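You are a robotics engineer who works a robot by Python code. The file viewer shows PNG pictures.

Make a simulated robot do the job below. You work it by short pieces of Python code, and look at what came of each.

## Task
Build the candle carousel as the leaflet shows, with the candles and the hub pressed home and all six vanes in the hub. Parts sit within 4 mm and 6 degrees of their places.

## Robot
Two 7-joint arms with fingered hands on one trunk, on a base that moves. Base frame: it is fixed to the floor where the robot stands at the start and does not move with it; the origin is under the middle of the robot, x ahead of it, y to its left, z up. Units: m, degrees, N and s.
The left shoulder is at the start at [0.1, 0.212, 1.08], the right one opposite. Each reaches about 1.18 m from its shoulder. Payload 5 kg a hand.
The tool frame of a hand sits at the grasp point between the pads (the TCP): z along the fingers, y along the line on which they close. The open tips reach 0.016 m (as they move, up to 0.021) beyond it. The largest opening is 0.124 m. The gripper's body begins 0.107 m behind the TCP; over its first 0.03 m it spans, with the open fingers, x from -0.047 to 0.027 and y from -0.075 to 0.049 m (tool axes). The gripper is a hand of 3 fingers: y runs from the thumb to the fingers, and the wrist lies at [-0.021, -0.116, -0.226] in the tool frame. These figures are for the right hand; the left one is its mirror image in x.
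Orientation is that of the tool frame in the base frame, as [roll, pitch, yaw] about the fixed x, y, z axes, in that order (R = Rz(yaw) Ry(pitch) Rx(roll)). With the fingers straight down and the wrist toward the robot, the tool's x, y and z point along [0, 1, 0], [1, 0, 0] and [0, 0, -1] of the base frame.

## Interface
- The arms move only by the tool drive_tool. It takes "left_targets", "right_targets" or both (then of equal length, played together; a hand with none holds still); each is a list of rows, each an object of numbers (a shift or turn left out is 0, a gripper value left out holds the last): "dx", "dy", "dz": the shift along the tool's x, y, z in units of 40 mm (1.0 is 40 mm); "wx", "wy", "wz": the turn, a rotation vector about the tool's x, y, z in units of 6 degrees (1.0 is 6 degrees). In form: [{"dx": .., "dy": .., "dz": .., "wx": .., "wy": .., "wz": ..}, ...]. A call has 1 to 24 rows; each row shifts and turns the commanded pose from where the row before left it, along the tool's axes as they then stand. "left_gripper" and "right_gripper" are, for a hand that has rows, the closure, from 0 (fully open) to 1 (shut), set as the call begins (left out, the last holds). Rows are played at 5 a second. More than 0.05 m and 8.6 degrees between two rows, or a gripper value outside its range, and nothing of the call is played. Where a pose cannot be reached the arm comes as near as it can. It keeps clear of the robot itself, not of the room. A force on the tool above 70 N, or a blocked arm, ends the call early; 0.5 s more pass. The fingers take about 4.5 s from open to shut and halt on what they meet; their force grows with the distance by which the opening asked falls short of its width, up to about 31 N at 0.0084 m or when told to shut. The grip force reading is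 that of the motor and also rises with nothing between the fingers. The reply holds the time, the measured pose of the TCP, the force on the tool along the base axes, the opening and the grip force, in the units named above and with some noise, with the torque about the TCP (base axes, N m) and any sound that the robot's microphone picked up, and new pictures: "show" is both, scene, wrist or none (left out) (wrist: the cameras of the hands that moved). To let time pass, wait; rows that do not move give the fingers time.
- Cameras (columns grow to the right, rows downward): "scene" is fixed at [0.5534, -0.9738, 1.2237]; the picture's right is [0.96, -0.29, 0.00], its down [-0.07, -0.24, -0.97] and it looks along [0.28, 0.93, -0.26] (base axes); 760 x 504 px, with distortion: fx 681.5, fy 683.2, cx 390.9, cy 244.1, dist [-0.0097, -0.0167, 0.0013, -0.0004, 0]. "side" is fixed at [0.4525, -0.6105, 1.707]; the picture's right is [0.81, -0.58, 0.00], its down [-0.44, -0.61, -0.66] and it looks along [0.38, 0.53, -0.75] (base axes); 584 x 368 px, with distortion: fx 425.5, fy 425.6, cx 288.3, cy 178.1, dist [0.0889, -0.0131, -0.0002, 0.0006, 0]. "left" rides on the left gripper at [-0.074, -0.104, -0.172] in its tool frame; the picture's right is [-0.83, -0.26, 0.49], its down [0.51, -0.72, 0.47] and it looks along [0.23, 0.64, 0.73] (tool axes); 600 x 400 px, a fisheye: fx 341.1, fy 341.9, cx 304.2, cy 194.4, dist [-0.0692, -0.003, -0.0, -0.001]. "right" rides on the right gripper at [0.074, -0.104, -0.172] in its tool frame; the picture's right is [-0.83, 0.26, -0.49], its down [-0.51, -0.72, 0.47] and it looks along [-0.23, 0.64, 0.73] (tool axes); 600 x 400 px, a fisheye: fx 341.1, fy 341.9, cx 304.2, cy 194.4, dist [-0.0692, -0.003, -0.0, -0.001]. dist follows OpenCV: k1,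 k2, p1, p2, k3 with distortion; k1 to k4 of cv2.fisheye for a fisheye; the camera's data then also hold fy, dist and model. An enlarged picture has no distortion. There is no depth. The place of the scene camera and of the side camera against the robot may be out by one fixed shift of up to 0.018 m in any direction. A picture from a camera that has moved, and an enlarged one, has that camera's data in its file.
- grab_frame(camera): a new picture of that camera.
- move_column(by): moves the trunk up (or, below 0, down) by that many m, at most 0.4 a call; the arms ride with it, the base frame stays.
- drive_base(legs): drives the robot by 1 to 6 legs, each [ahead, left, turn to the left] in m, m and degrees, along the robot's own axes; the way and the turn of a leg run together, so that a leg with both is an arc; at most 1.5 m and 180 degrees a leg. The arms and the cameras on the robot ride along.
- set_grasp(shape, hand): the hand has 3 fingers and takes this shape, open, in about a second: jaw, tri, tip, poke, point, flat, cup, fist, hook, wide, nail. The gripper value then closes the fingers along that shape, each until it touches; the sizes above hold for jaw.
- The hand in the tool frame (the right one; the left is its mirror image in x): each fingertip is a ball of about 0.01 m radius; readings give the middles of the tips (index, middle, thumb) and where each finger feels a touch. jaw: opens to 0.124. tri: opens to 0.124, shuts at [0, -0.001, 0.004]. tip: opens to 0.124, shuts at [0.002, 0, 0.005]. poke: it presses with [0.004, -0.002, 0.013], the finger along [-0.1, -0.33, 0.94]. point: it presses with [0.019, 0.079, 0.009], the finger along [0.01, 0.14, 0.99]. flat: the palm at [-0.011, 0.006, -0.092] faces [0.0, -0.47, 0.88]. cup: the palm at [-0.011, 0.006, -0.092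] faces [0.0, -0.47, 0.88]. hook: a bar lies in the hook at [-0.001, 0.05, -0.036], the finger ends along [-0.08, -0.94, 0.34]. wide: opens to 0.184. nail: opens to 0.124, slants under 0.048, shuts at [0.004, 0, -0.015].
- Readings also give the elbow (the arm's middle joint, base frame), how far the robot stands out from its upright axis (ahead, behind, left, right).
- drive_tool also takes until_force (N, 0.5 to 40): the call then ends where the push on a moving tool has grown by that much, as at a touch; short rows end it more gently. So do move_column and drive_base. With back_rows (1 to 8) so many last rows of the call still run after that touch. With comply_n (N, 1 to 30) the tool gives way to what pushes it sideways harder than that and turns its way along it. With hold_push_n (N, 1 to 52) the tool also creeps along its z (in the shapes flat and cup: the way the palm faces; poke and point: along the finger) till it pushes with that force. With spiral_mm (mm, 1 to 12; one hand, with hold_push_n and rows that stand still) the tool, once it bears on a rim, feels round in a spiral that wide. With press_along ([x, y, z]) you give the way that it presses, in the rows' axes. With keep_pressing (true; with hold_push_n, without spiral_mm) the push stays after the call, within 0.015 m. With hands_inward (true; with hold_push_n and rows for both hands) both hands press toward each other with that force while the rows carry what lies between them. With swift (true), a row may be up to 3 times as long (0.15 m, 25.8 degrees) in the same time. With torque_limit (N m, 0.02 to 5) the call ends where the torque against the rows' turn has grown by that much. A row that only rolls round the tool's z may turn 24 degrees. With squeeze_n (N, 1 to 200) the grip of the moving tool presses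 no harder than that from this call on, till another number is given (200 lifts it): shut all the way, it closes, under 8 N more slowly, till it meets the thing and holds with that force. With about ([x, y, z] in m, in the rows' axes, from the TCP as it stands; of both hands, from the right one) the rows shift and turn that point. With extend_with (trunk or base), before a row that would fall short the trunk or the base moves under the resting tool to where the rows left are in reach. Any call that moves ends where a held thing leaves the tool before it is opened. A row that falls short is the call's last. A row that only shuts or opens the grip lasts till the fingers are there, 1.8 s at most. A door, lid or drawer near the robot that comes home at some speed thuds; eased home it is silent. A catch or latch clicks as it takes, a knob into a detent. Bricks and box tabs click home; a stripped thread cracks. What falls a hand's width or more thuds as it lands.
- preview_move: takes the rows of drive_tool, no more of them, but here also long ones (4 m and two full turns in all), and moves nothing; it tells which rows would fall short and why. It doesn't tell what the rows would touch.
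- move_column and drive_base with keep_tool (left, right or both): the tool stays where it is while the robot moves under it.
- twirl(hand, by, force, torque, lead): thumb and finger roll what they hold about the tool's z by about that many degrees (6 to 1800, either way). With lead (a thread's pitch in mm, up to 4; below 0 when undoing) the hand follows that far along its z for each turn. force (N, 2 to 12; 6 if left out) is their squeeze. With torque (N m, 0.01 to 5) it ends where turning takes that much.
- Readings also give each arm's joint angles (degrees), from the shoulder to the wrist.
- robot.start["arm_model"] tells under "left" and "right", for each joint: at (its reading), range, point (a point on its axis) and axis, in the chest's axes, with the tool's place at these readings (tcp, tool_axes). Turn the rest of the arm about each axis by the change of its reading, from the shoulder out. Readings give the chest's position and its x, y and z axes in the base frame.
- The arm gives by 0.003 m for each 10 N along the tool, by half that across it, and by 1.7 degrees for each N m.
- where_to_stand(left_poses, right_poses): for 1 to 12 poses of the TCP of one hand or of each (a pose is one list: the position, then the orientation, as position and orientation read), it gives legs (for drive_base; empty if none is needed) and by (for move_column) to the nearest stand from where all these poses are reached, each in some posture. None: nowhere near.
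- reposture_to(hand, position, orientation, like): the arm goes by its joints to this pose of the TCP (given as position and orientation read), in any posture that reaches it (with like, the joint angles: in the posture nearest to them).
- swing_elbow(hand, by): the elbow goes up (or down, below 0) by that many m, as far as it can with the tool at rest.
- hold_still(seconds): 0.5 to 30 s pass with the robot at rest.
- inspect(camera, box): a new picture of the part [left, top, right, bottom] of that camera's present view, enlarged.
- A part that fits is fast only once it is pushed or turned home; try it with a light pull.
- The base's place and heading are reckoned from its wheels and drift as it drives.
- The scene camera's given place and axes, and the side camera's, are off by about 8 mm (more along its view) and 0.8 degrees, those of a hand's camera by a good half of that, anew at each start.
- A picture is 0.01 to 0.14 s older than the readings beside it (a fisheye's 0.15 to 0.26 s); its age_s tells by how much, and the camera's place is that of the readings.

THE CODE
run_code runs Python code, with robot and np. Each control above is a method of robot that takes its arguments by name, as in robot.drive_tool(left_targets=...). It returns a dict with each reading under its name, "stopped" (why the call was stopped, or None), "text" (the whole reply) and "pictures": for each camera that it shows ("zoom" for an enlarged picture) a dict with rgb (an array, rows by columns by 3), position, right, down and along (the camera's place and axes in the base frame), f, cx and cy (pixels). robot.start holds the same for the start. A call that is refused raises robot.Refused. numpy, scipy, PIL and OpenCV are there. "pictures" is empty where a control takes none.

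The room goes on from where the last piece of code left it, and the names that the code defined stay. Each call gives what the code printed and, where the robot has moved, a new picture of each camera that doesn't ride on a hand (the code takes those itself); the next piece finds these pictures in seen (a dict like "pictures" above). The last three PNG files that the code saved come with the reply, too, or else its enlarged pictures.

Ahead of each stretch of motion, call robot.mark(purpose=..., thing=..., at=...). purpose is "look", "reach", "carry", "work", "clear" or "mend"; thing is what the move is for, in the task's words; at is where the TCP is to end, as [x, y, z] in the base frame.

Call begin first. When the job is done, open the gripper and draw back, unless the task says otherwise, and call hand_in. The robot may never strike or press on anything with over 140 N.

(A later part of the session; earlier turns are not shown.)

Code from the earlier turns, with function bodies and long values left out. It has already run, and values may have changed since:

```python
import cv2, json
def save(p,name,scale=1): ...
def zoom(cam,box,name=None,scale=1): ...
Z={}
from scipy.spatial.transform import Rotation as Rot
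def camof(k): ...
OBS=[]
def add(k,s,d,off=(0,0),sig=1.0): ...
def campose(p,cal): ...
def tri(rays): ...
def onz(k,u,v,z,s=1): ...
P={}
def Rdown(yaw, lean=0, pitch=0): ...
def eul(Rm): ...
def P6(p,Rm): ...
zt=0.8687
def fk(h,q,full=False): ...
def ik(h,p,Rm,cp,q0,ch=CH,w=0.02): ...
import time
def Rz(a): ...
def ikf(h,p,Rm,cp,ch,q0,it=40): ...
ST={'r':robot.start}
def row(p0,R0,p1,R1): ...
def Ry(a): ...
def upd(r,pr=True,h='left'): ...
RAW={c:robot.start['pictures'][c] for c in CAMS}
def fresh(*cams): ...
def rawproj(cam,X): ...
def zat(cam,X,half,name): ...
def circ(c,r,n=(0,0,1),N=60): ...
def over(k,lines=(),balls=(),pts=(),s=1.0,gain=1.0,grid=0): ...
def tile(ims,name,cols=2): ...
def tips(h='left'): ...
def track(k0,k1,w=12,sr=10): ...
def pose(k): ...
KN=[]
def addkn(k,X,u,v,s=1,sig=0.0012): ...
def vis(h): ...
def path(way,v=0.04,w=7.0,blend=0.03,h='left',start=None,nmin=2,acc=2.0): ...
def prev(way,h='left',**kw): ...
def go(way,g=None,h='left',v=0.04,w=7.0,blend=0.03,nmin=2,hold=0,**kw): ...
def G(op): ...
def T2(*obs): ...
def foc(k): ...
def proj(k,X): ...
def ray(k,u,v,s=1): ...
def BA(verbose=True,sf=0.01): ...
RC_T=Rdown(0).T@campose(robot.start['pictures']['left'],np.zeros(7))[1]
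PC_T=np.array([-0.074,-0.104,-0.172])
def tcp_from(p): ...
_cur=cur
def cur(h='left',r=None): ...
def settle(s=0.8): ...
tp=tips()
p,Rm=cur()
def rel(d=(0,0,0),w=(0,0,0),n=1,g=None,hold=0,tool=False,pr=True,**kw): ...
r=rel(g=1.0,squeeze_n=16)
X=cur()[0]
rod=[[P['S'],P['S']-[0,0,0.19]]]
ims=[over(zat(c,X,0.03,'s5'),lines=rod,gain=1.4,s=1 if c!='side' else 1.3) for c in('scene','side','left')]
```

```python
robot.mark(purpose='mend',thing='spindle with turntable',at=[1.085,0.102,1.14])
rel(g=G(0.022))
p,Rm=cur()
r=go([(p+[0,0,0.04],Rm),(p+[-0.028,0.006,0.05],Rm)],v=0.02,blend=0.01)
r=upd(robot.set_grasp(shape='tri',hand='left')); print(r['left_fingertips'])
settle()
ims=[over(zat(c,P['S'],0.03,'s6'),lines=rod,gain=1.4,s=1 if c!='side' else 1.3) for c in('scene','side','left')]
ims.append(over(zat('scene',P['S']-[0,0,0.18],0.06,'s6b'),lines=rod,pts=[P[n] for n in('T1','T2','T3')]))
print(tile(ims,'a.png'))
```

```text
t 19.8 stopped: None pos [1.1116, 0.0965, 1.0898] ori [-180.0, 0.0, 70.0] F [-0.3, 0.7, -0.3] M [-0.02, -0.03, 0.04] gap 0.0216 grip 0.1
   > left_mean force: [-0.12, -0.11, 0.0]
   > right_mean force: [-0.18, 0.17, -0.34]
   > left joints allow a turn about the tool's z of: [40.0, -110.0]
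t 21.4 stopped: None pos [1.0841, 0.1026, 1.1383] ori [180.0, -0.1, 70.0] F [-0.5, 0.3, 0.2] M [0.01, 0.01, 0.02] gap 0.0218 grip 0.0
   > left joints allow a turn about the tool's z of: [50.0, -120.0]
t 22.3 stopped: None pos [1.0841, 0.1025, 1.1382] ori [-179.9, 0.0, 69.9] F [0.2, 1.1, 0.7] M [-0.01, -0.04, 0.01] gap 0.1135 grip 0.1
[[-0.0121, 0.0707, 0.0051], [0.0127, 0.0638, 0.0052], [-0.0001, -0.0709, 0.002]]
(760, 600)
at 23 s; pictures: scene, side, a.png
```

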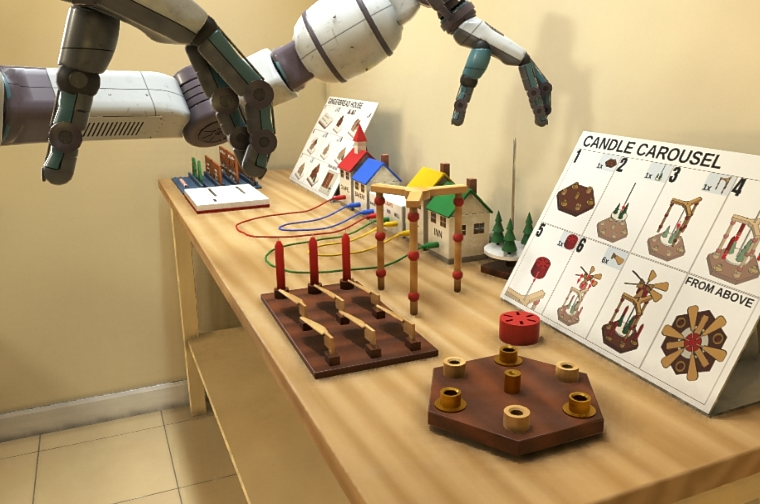

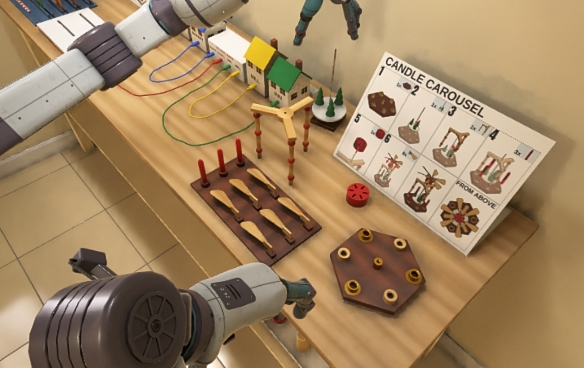

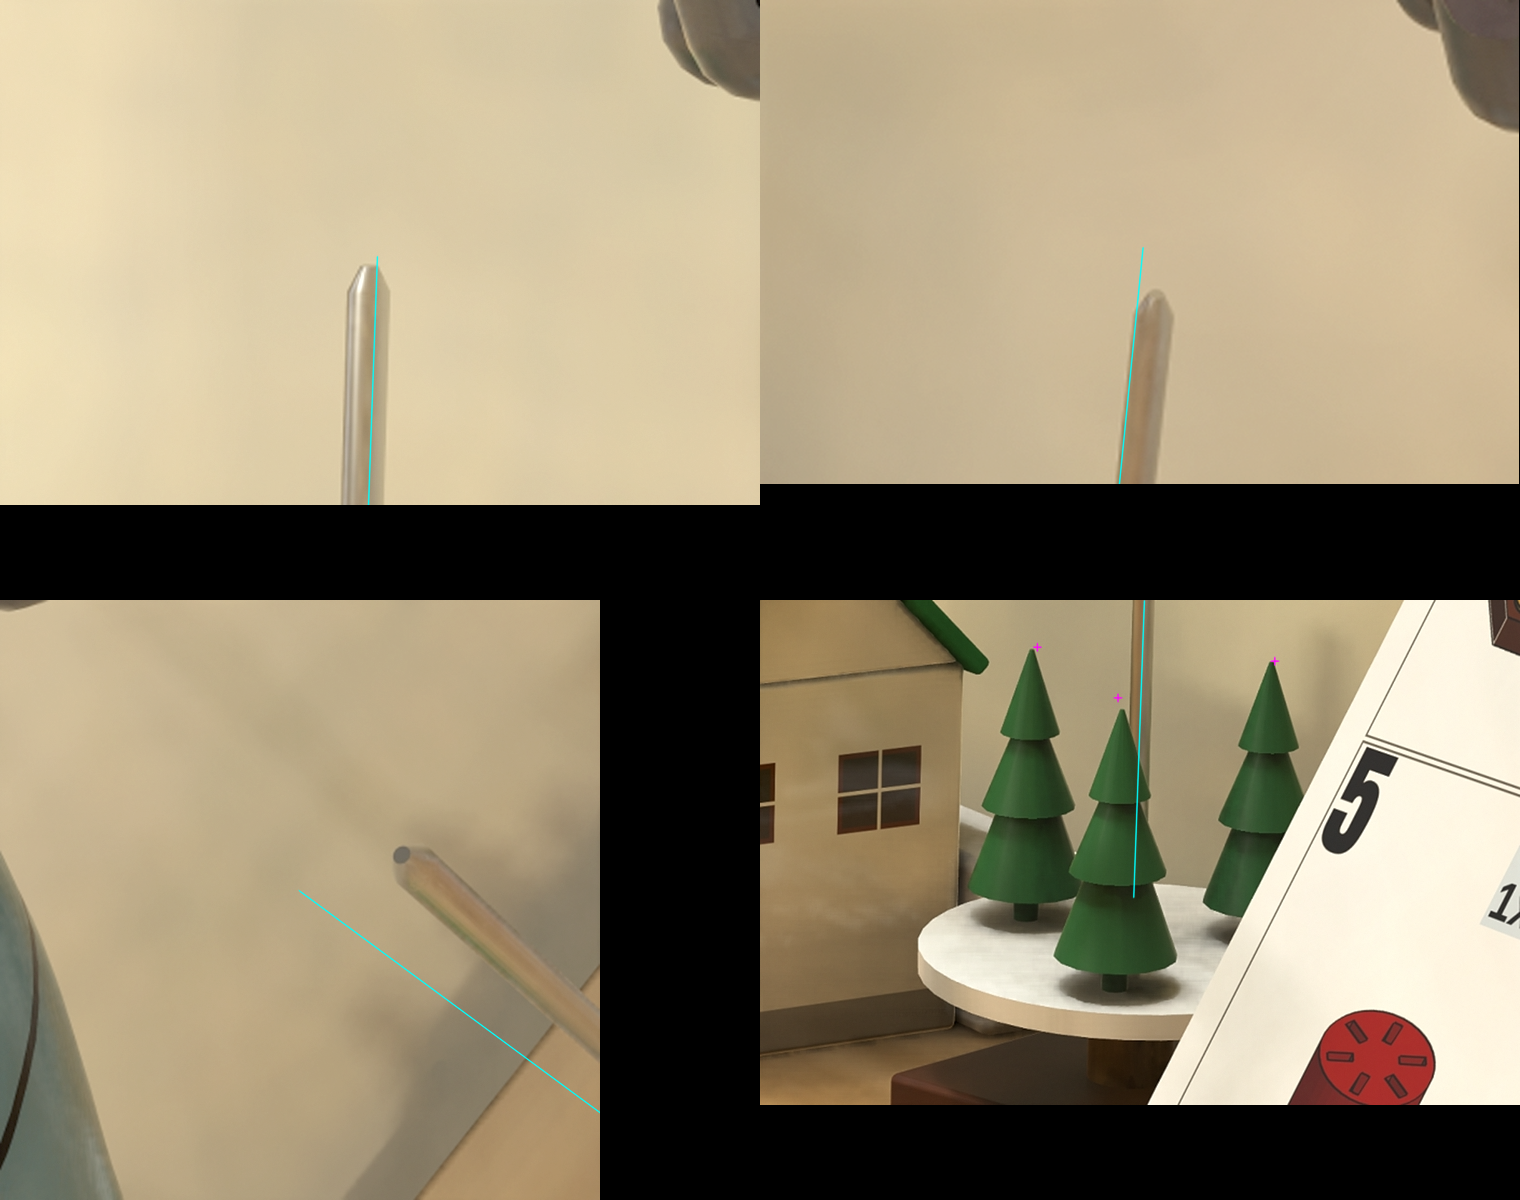

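```python
S6=T2(('sc_s6',369,265),('si_s6',396,293,1.3),('l_s6',401,255)); print(S6,S6[0]-P['S'])
add('sc_s6',1,dict(S6=(369,265)),sig=1.5);add('si_s6',1.3,dict(S6=(396,293)),sig=1.5);add('l_s6',1,dict(S6=(401,255)),sig=2)
robot.mark(purpose='reach',thing='spindle with turntable',at=[float(S6[0][0]),float(S6[0][1]),1.06])
r=go([([S6[0][0],S6[0][1],1.128],Rdown(-20))],g=G(0.013),v=0.006,nmin=10,hold=4); print(r['left_fingertips'])
settle(1.5); tp=tips(); X=cur()[0]+[0,0,-0.005]; print(cur()[0])
ims=[over(zat(c,X,0.035,'s7'),balls=[(t,0.01) for t in tp],gain=1.4,s=1 if c!='side' else 1.3) for c in('scene','side','left')]
print(tile(ims,'a.png'))
```

```text
(array([1.1065, 0.0854, 1.1068]), array([0.32, 0.55, 0.31])) [-0.0066 -0.0104  0.0006]
t 28.4 stopped: None pos [1.107, 0.0862, 1.1298] ori [-179.9, 0.0, 69.9] F [0.5, -1.1, -0.3] M [0.02, 0.03, -0.01] gap 0.0117 grip 0.0
   > left_mean force: [-0.07, 0.27, 0.02]
   > right_mean force: [-0.14, -0.09, -0.12]
   > left joints allow a turn about the tool's z of: [40.0, -110.0]
[[-0.0116, 0.0164, 0.0057], [0.0111, 0.0166, 0.0053], [-0.0001, -0.0181, 0.0034]]
[1.1053 0.0862 1.1292]
(760, 600)
at 28 s; pictures: scene, side, a.png
```

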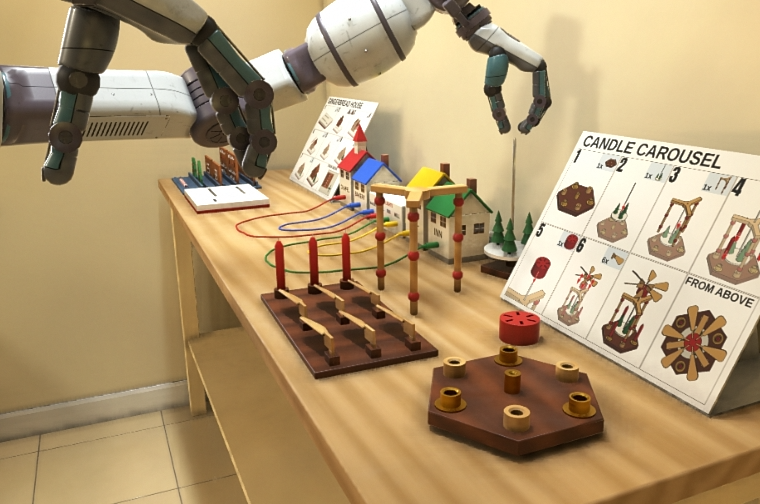

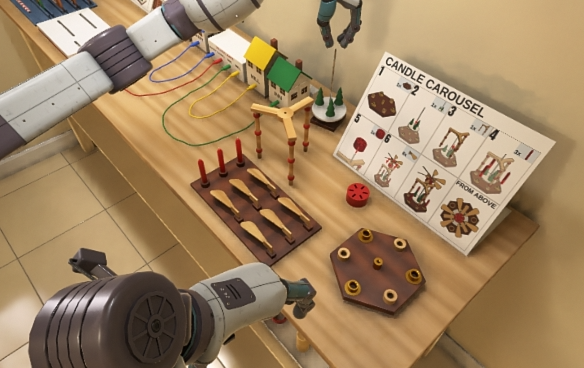

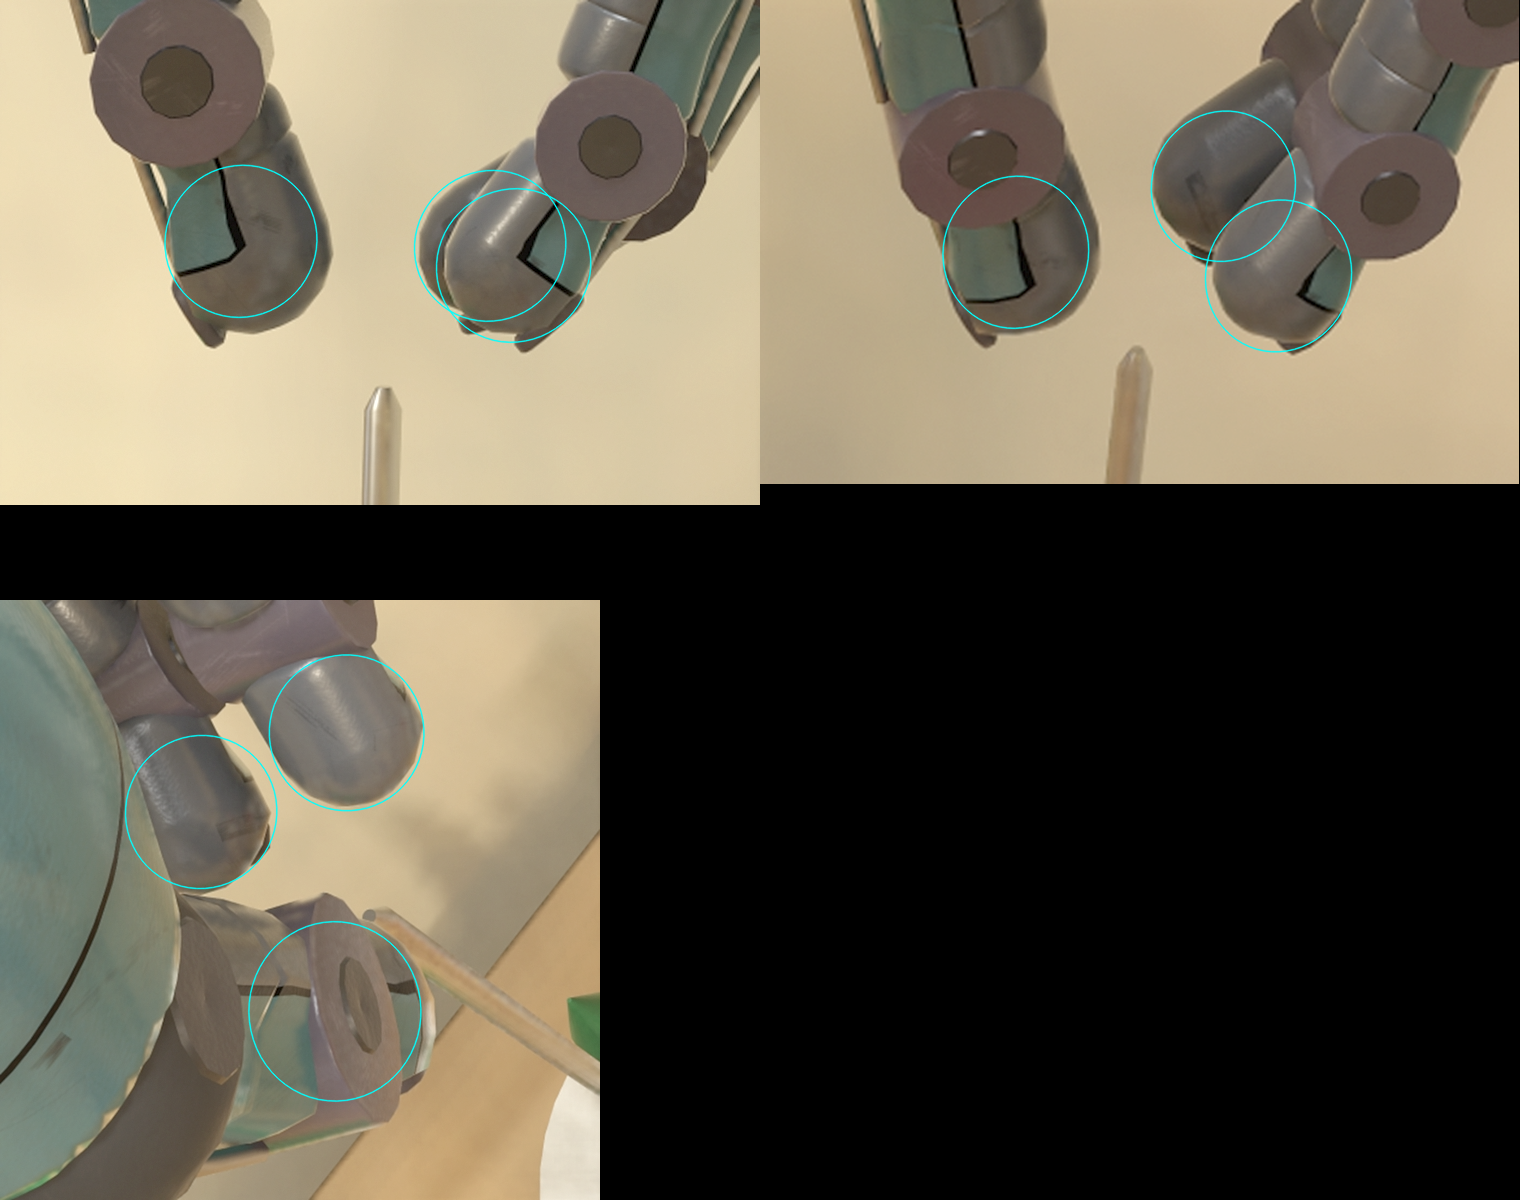

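```python
r=go([([1.1054,0.0894,1.05],Rdown(-20))],v=0.015)
settle(0.3)
r=rel(g=1.0,squeeze_n=12); print(r['text'])
settle(1.5); tp=tips(); X=cur()[0]+[0,0,-0.0]; print(cur()[0])
ims=[over(zat(c,X,0.035,'s8'),gain=1.4,s=1 if c!='side' else 1.3) for c in('scene','side','left')]
print(tile(ims,'a.png'))
```

```text
t 30.4 stopped: None pos [1.1075, 0.0891, 1.05] ori [179.7, -0.1, 70.0] F [0.0, 0.1, -0.9] M [0.03, 0.0, -0.04] gap 0.0117 grip 0.0
   > left joints allow a turn about the tool's z of: [50.0, -110.0]
t 31.3 stopped: None pos [1.1077, 0.0889, 1.0503] ori [179.7, -0.1, 70.0] F [-0.1, 0.4, -0.3] M [0.03, -0.01, 0.0] gap 0.0001 grip 12.3
   > left_mean force: [-0.03, 0.26, 0.18]
   > right_mean force: [-0.17, 0.11, 0.14]
   > left joints allow a turn about the tool's z of: [50.0, -110.0]
time: 31.3
left_position: [1.1077, 0.0889, 1.0503]
left_orientation: [179.7, -0.1, 70.0]
left_force: [-0.1, 0.4, -0.3]
left_mean force: [-0.03, 0.26, 0.18]
left_moment: [0.03, -0.01, 0.0]
left_finger_gap: 0.0001
left_grip_force: 12.3
left_shape: tri
left_fingertips: [[-0.0116, 0.007, 0.0054], [0.0124, 0.0081, 0.0042], [0.0004, -0.0072, 0.0026]]
left_joint angles: [102.0, 51.0, -44.3, 61.4, 62.8, -73.8, 1.0]
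left_elbow: [0.6041, 0.2692, 1.1301]
right_position: [0.5321, -0.4222, 1.1657]
right_orientation: [179.9, 0.1, 89.8]
right_force: [-0.4, -0.7, -0.2]
right_mean force: [-0.17, 0.11, 0.14]
right_moment: [0.0, 0.02, 0.02]
right_finger_gap: 0.1238
right_grip_force: 0.1
right_shape: jaw
right_fingertips: [[0.0088, 0.0707, 0.0038], [-0.0162, 0.0726, 0.0049], [-0.0003, -0.0725, 0.0025]]
right_joint angles: [100.5, 40.0, -37.0, 133.6, -109.7, 111.4, -127.0]
right_elbow: [0.2855, -0.7524, 1.1077]
left joints allow a turn about the tool's z of: [50.0, -110.0]
trunk travel left (down, up): [-0.398, 0.165]
robot x, y, heading: [0.0376, -0.1256, -20.4]
stands out: [0.988, 0.271, 0.671, 0.596]
chest position: [0.0959, -0.1471, 1.2127]
chest axes: [[0.8141, -0.3009, -0.4968], [0.3467, 0.938, 0.0], [0.4659, -0.1722, 0.8679]]
[1.108  0.0887 1.0494]
(760, 600)
at 31 s; pictures: scene, side, a.png
```

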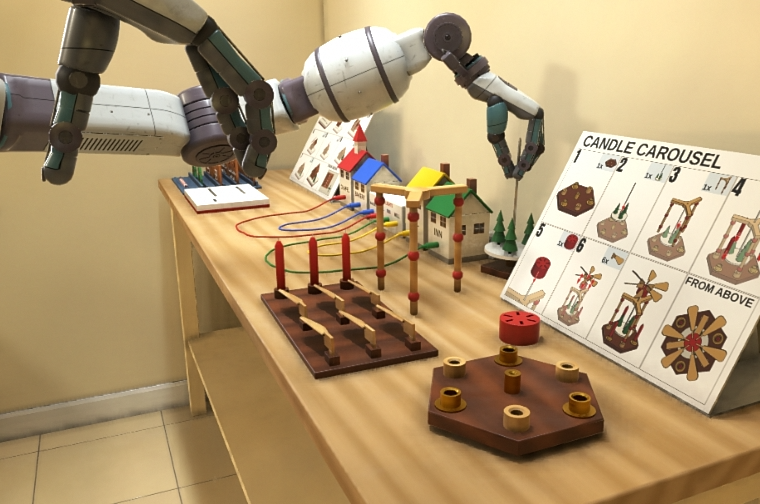

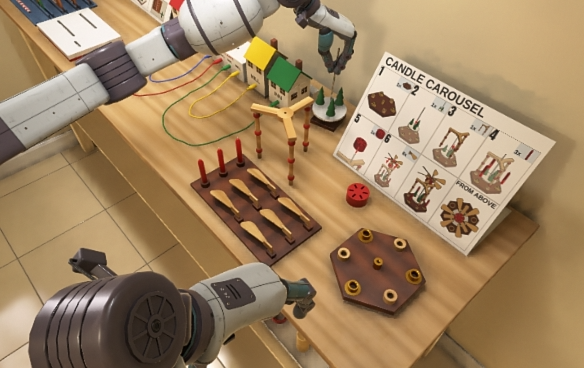

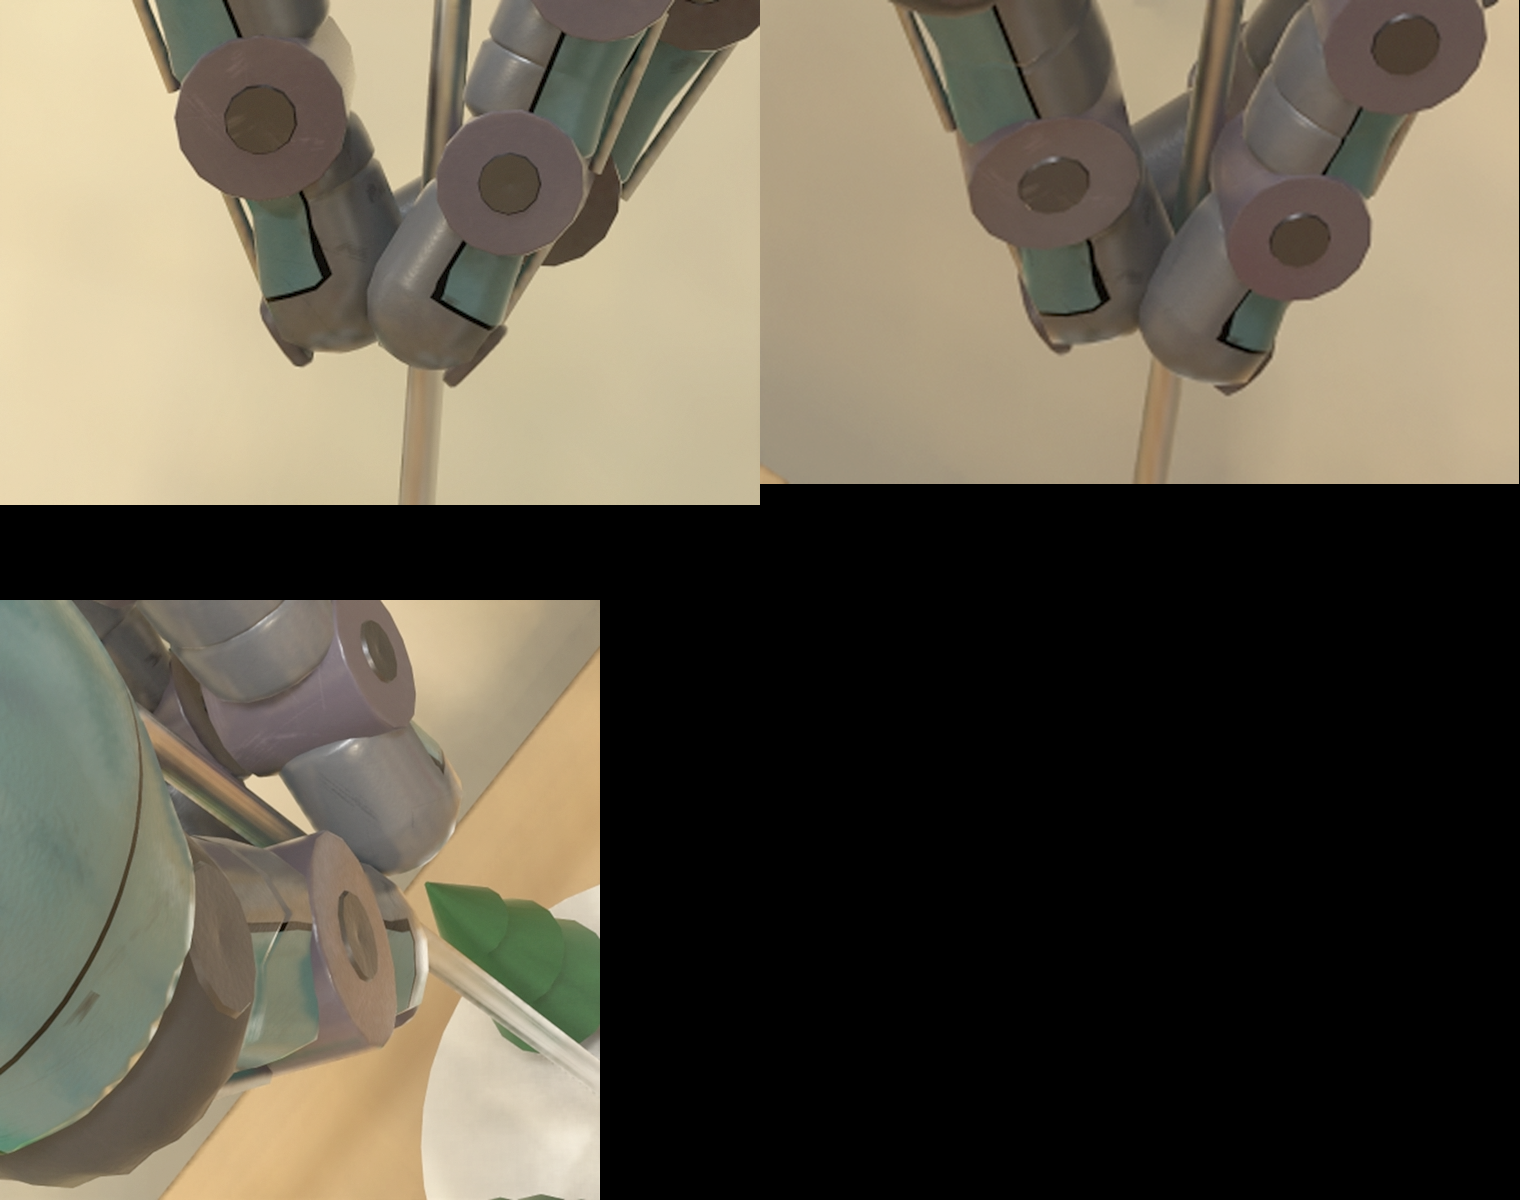

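```python
robot.mark(purpose='carry',thing='spindle with turntable',at=[0.874,-0.359,1.06])
p,Rm=cur()
r=go([(p+[-0.0015,0.006,0.002],Rm),(p+[-0.0015,0.0065,0.012],Rm)],v=0.006,blend=0.003,hold=2); print(r['left_fingertips'])
settle(1.0); print(cur()[0])
ims=[over(zat('scene',P['S']-[0,0,0.18],0.06,'s9b'),lines=rod,pts=[P[n] for n in('T1','T2','T3')]),over(zat('scene',P['S']-[0,0,0.03],0.06,'s9'),lines=rod)]
print(tile(ims,'a.png'))
```

```text
t 33.2 stopped: None pos [1.105, 0.0959, 1.0611] ori [179.7, -0.1, 70.0] F [0.1, 0.0, 0.7] M [0.01, 0.01, 0.01] gap 0.0001 grip 2.9
   > left_mean force: [-0.13, 0.09, 0.18]
   > right_mean force: [-0.09, 0.18, 0.09]
   > left joints allow a turn about the tool's z of: [50.0, -110.0]
[[-0.0133, 0.0082, 0.0048], [0.0131, 0.0045, 0.0038], [-0.0005, -0.0056, 0.0032]]
[1.1061 0.0954 1.0602]
(760, 505)
at 33 s; pictures: scene, side, a.png
```

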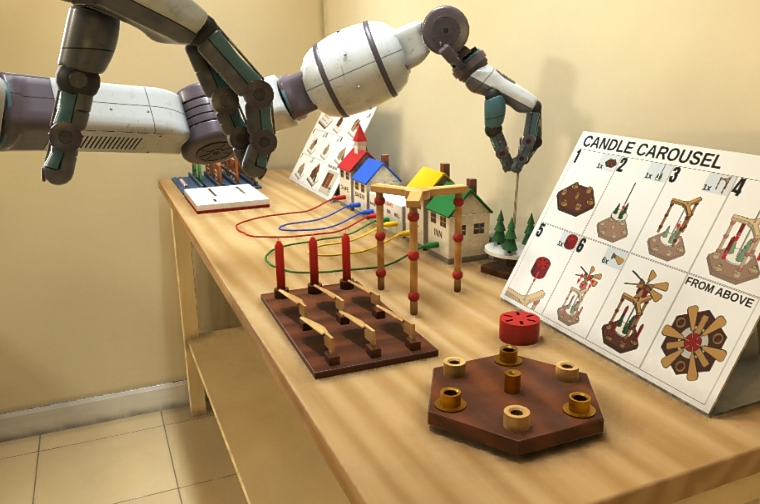

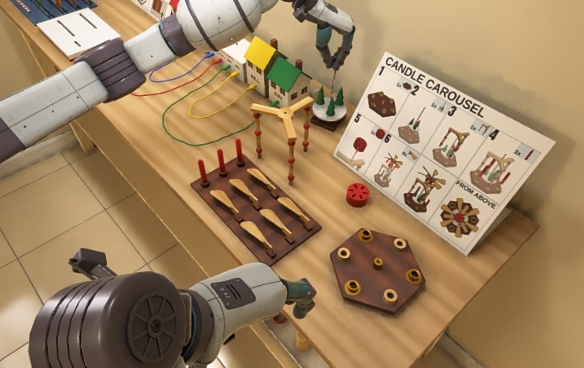

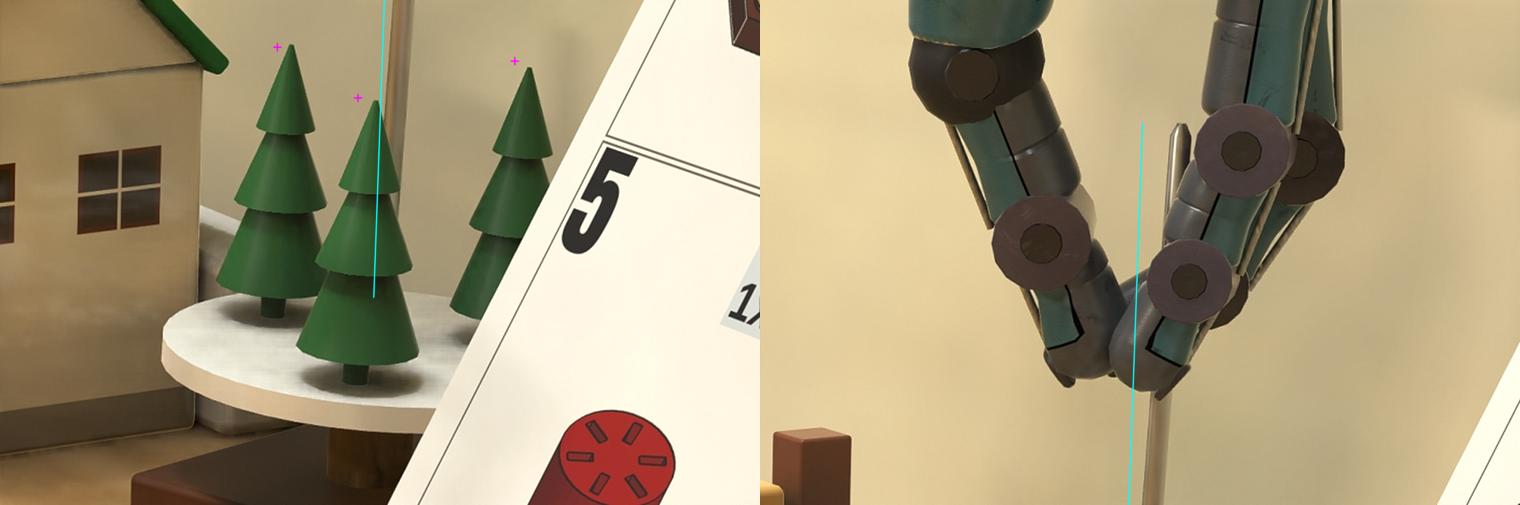

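```python
def rect(k,c,half,n=600,ex=(0,-1,0),ey=(-1,0,0)):
    t=np.linspace(-half,half,n); X=np.array(c)+t[None,:,None]*np.array(ex)+t[:,None,None]*np.array(ey)
    uv=proj(k,X).astype(np.float32); return cv2.remap(Z[k]['rgb'],uv[...,0],uv[...,1],cv2.INTER_CUBIC)
D=np.array([1.112,0.0935,0.9055])
k=zat('left',D,0.06,'s9d')
def enh(im):
    g=cv2.cvtColor(im,cv2.COLOR_RGB2GRAY).astype(float); m=np.percentile(g[200:400,200:400],80); g=np.clip((g-m)*7+190,0,255).astype(np.uint8); return np.stack([g]*3,-1)
tile([enh(rect('l_s3t',D,0.055)),enh(rect(k,D,0.055)),over(zat('left',cur()[0],0.035,'s9'),gain=1.4),over(zat('side',cur()[0],0.045,'s9'),gain=1.4)],'a.png')
```

```text
at 33 s; pictures: a.png
```

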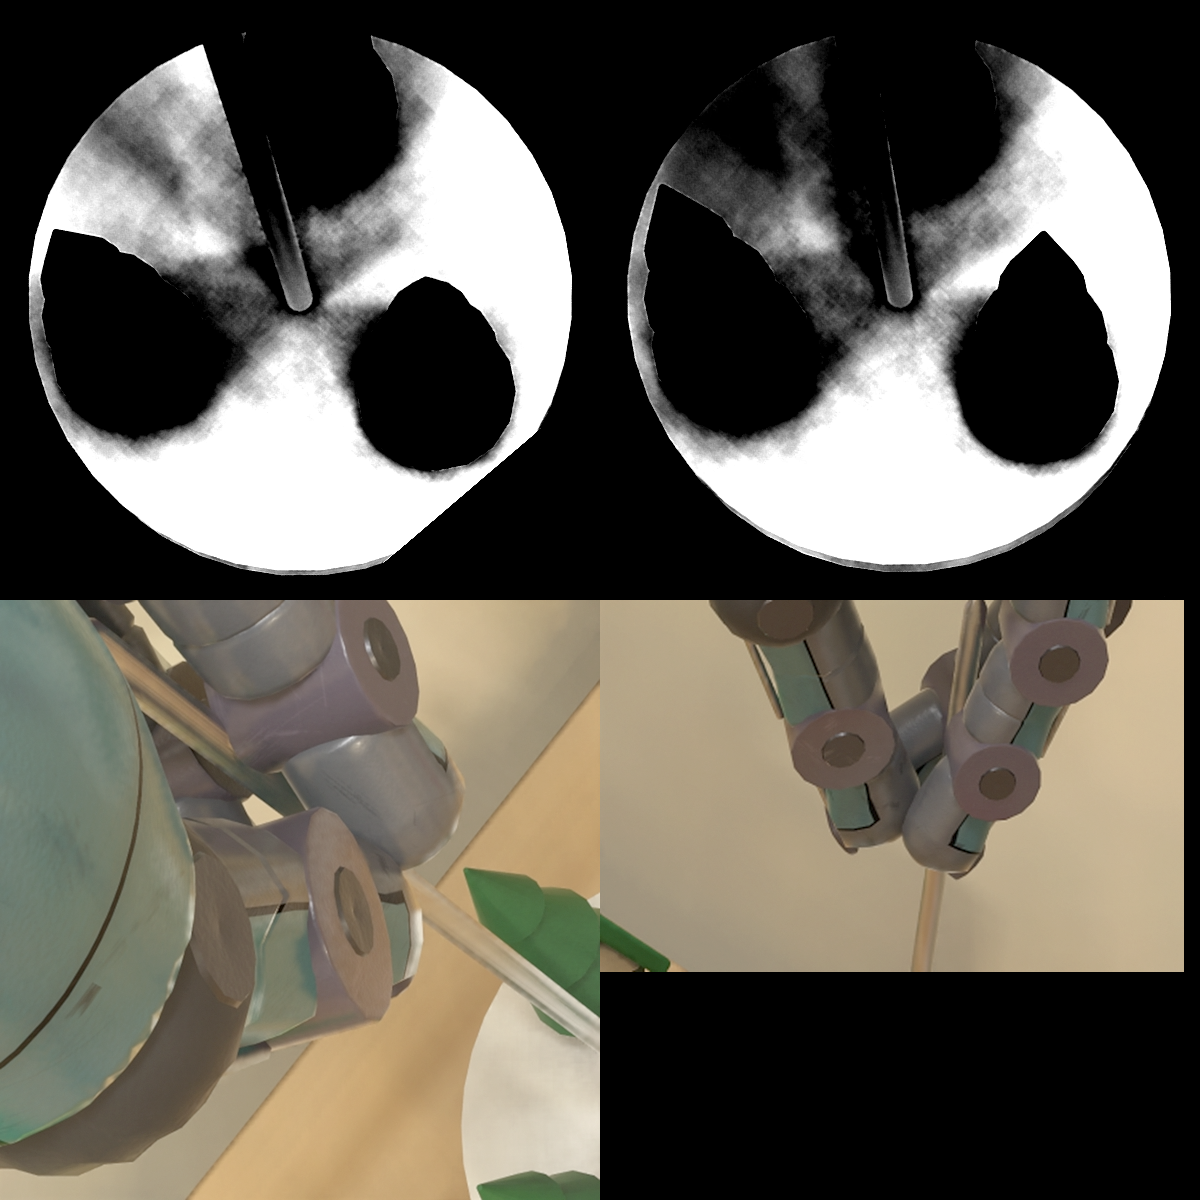

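```python
p,Rm=cur(); X=p+Rm@[-0.02,-0.005,-0.125]
ks=[zat('scene',X,0.05,'palm'),zat('side',X,0.05,'palm'),zat('right',X,0.08,'palm')]
Z['l_palm']=zoom('left',[20,80,240,300]); ks.append('l_palm')
print(tile([over(k,gain=1.4,s=1 if k[:2]!='si' else 1.3) for k in ks],'a.png'))
# house and leaflet
for nm,o in dict(roof_front_eave=(('si_fr',488,256,2),('sc_fr',544,340,1.5)),ridge=(('si_fr',553,150,2),('sc_fr',632,230,1.5)),roof_back_eave=(('si_fr',607,190,2),('sc_fr',715,319,1.5)),wall_corner=(('l_fr',275,950,2),('sc_fr',547,521,1.5))).items(): print(nm,T2(*o))
zt=0.8604
print('back edge',onz('l_sp',0,815,zt,1.8),onz('l_sp',715,255,zt,1.8))
print('stand corner',T2(('l_sp',558,978,1.8),('sc_sp',315,570,1.5)),T2(('l_sp',585,1016,1.8),('sc_sp',314,632,1.5)))
Dc=T2(('l_sp',484,622,1.8),('l_s3t',377,339)); print(Dc)
D=Dc[0]
L=[circ(D,0.0488),circ(D-[0,0,0.005],0.0488)]
tile([over('sc_sp',lines=L,s=1.3),over('l_sp',lines=L,s=1.3),over('l_s3t',lines=L,s=1.3),over('si_fr',lines=L,s=1.7)],'b.png')
```

```text
Traceback (most recent call last):
  File "code36", line 3, in <module>
    ks=[zat('scene',X,0.05,'palm'),zat('side',X,0.05,'palm'),zat('right',X,0.08,'palm')]
                                                             ~~~^^^^^^^^^^^^^^^^^^^^^^^
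  File "code18", line 15, in zat
    k=PRE[cam]+'_'+name; Z[k]=zoom(cam,box); return k
                              ~~~~^^^^^^^^^
  File "code2", line 3, in zoom
    p=robot.inspect(camera=cam,box=[int(b) for b in box])['pictures']['zoom']
      ~~~~~~~~~~~~~^^^^^^^^^^^^^^^^^^^^^^^^^^^^^^^^^^^^^^
Refused: -62 is not a number from 0 to 400
at 33 s; pictures: 180_zoom.png, 181_zoom.png
```

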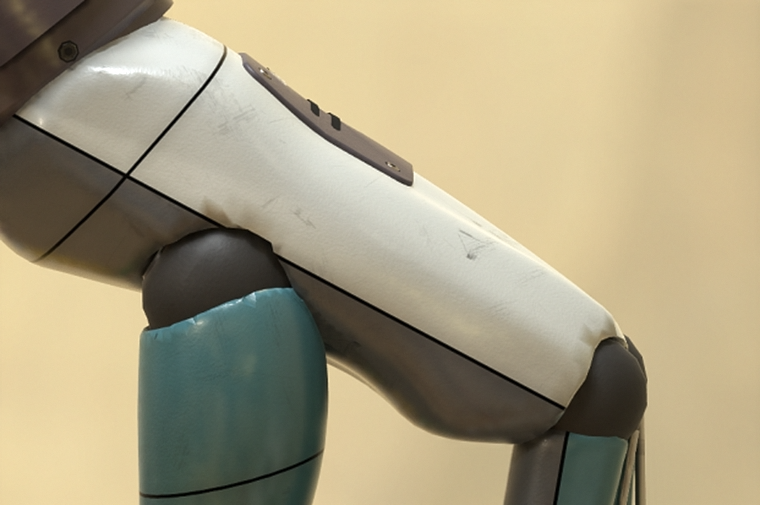

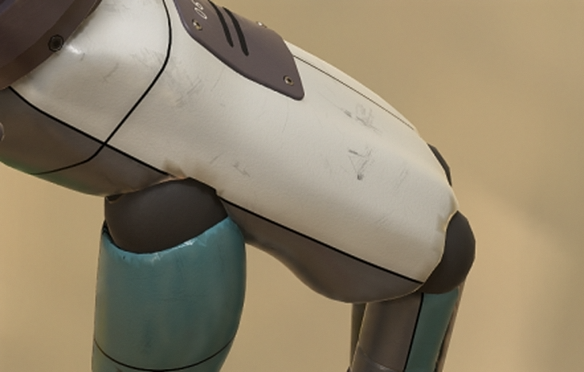

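```python
for nm,o in dict(cross=(('sc_palm',126,176),('si_palm',105,143)),seam_a=(('sc_palm',278,257),('si_palm',222,200)),seam_end=(('sc_palm',565,409),('si_palm',424,283))).items():
    X,e=T2(*o); print(nm,Rm.T@(X-p),e)
for nm,o in dict(roof_front_eave=(('si_fr',488,256,2),('sc_fr',544,340,1.5)),ridge=(('si_fr',553,150,2),('sc_fr',632,230,1.5)),roof_back_eave=(('si_fr',607,190,2),('sc_fr',715,319,1.5)),chimney=(('si_fr',540,117,2),('sc_fr',626,192,1.5)),wall_corner=(('l_fr',275,950,2),('sc_fr',547,521,1.5))).items(): print(nm,T2(*o))
zt=0.8604
print('back edge',onz('l_sp',0,815,zt,1.8),onz('l_sp',715,255,zt,1.8))
print('stand corner',T2(('l_sp',558,978,1.8),('sc_sp',315,570,1.5)),T2(('l_sp',585,1016,1.8),('sc_sp',314,632,1.5)))
Dc=T2(('l_sp',484,622,1.8),('l_s3t',377,339)); print(Dc)
D=Dc[0]
L=[circ(D,0.0495),circ(D-[0,0,0.005],0.0495)]
tile([over('sc_sp',lines=L,s=1.3),over('l_sp',lines=L,s=1.3),over('l_s3t',lines=L,s=1.3),over('si_fr',lines=L,s=1.7)],'b.png')
```

```text
cross [-0.0151 -0.053  -0.1402] [0.17 0.17]
seam_a [-0.0224 -0.0245 -0.125 ] [0.17 0.17]
seam_end [-0.0256  0.0302 -0.0958] [0.09 0.09]
roof_front_eave (array([1.0212, 0.1741, 0.9532]), array([0.68, 0.68]))
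ridge (array([1.0688, 0.1787, 1.0031]), array([1.1, 1.1]))
roof_back_eave (array([1.1157, 0.1838, 0.9538]), array([0.12, 0.12]))
chimney (array([1.069 , 0.19  , 1.0193]), array([0.23, 0.23]))
wall_corner (array([1.0247, 0.1786, 0.8598]), array([0.35, 0.35]))
back edge [1.2085 0.2041 0.8604] [1.2273 0.0216 0.8604]
stand corner (array([1.0612, 0.1155, 0.8722]), array([0.18, 0.18])) (array([1.0618, 0.1156, 0.8598]), array([0.29, 0.29]))
(array([1.1118, 0.0941, 0.906 ]), array([0.49, 0.49]))
at 33 s; pictures: b.png
```

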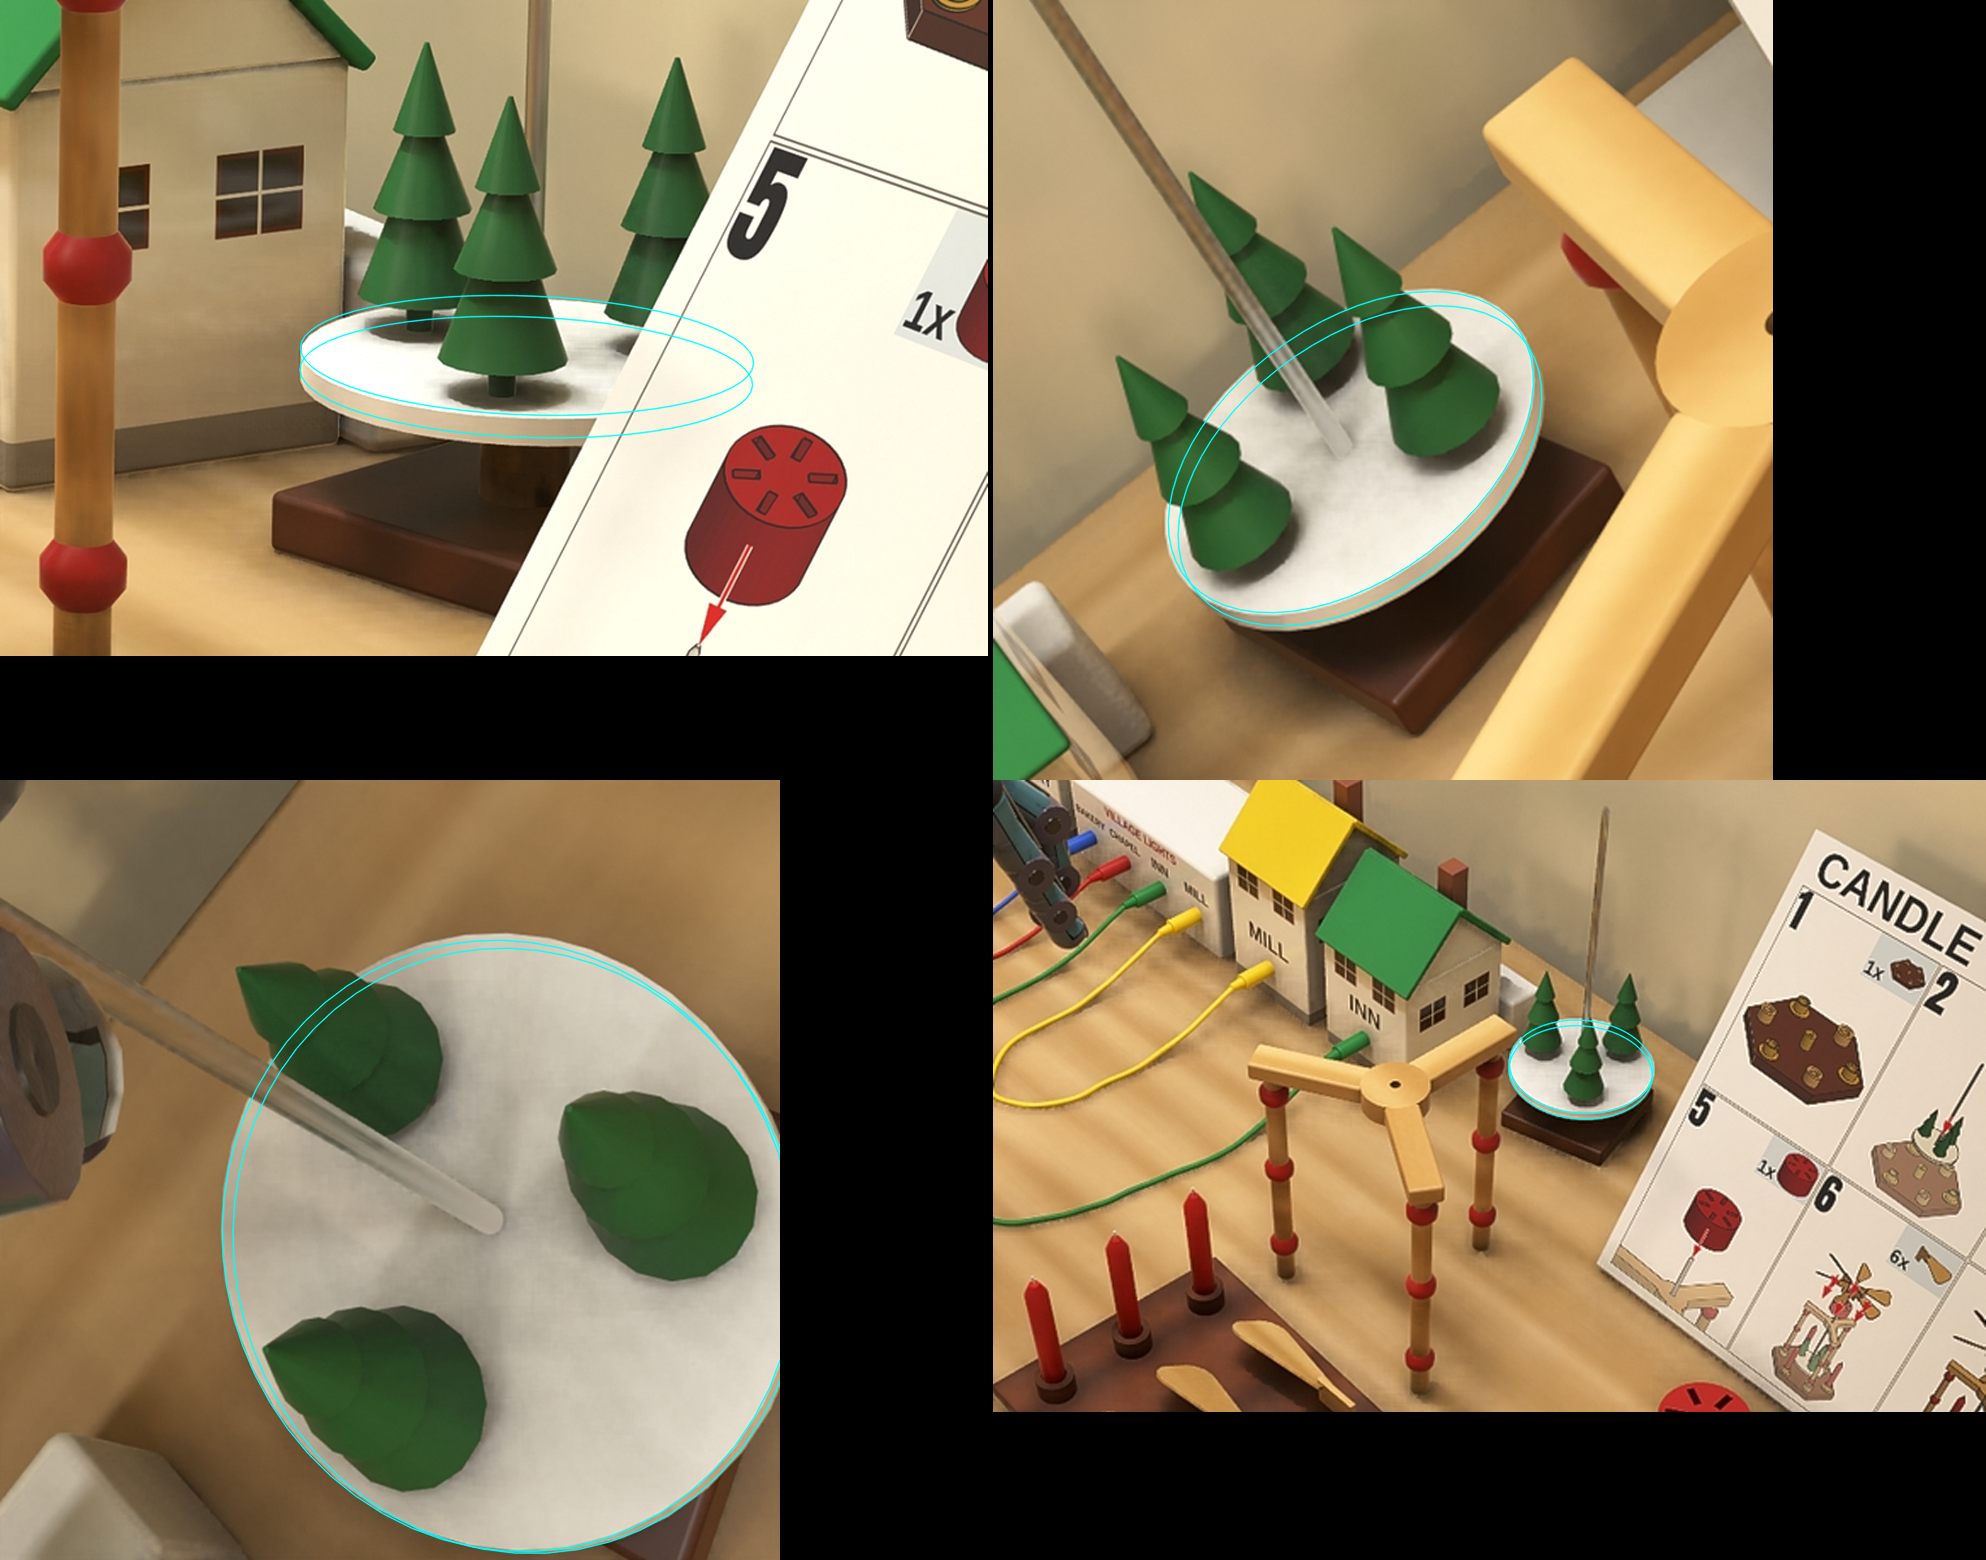

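```python
ks=[zat('scene',P['S']+[0.008,-0.004,0],0.02,'sA'),zat('side',P['S']+[0.008,-0.004,0],0.025,'sA'),zat('left',D+[0,0,0.03],0.055,'sAd'),zat('side',D+[0,0,0.03],0.06,'sAd')]
tile([over(k,gain=1.3,s=1 if k[:2]!='si' else 1.3) for k in ks],'a.png')
def chest(): return np.array(ST['r']['chest position']),np.array(ST['r']['chest axes']).T
def ikmin(p,Rm,q0,h='left',it=30):
    cp,ch=chest(); pl=ch.T@(np.array(p)-cp); Rl=ch.T@Rm; q=np.array(q0,float)
    for i in range(it):
        T,A,pts,ax=fk(h,q,True); e=np.concatenate([pl-T,0.3*Rot.from_matrix(Rl@A.T).as_rotvec()])
        J=np.concatenate([np.cross(ax,T-pts).T,0.3*ax.T]); dq=np.degrees(J.T@np.linalg.solve(J@J.T+1e-5*np.eye(6),e)); q=q+dq*min(1,5/(abs(dq).max()+1e-9))
    T,A,pts,ax=fk(h,q,True); return q,pts@ch.T+cp
def seg(a,b,n=12): return np.linspace(np.array(a,float),np.array(b,float),n)
def armballs(p,Rm,pts):
    w=pts[5]; u=(pts[4]-w); u/=np.linalg.norm(u); B=[('wrist',w,0.066),('cam',p+Rm@[-0.074,-0.104,-0.178],0.032),('flange',p+Rm@[0.021,-0.075,-0.172],0.045)]
    B+=[('bulb',w+u*s,0.063) for s in(0.12,0.16,0.2,0.24)]+[('fore',x,0.05) for x in seg(pts[4],pts[3],4)]+[('elbow',pts[3],0.08)]+[('upper',x,0.06) for x in seg(pts[2],pts[3],6)]
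    return B
def clear(B,OB):
    out={}
    for on,O in OB.items():
        d=[(np.linalg.norm(O-c,axis=1).min()-r_,n) for n,c,r_ in B]; m=min(d); out[on]=(round(m[0]*1000),m[1])
    return out
def framepts(c,z,yaw=6.3):
    return np.concatenate([seg([c[0],c[1],z],np.array([c[0],c[1],z])+Rz(yaw+a)@[0.085,0,0])+Rz(yaw+a)@[0,s,0] for a in(0,120,240) for s in(-0.01,0.01)])
OB={'frame':framepts(P['F0'],P['F0'][2]),'house':np.concatenate([seg([1.069,0.179,1.003],[1.058,0.28,1.003]),seg([1.078,0.19,1.02],[1.078,0.21,1.02],2),seg([1.058,0.28,1.035],[1.048,0.38,1.035]),[[1.068,0.30,1.055]]]),
    'leaflet':np.concatenate([seg(P['LT'],P['LB']),seg(P['LT'],P['LT']+[0.045,-0.41,0])]),'candles':np.array([P[k] for k in('K1','K2','K3')])}
for yaw in(6,0,-8,-15):
    Rm_=Rdown(yaw,lean=-13); pg=np.array([1.1125,0.094,0.9065])+0.005*Rdown(yaw)[:,0]
    q,pts=ikmin(pg,Rm_,ST['r']['left_joint angles']); print(yaw,q.round(0),pts[3],pts[5],clear(armballs(pg,Rm_,pts),OB))
print(Rdown(0,lean=-13))
```

```text
6 [ 88.  53. -42.  65.  55. -62.  34.] [0.5716 0.2924 1.0605] [0.9894 0.158  1.1214] {'frame': (30, 'cam'), 'house': (34, 'flange'), 'leaflet': (118, 'cam'), 'candles': (125, 'bulb')}
0 [ 88.  52. -41.  62.  60. -61.  25.] [0.574  0.2892 1.0617] [0.9967 0.1705 1.1214] {'frame': (32, 'cam'), 'house': (26, 'flange'), 'leaflet': (126, 'cam'), 'candles': (131, 'bulb')}
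-8 [ 89.  51. -40.  58.  66. -61.  12.] [0.5796 0.2812 1.0638] [1.0085 0.1859 1.1214] {'frame': (39, 'cam'), 'house': (17, 'flange'), 'leaflet': (137, 'cam'), 'candles': (136, 'bulb')}
-15 [ 90.  50. -40.  54.  71. -63.   1.] [0.5868 0.2707 1.0669] [1.0205 0.1979 1.1214] {'frame': (47, 'cam'), 'house': (11, 'flange'), 'leaflet': (146, 'cam'), 'candles': (139, 'bulb')}
[[ 0.      1.      0.    ]
 [ 0.9744 -0.     -0.225 ]
 [-0.225   0.     -0.9744]]
at 33 s; pictures: a.png
```

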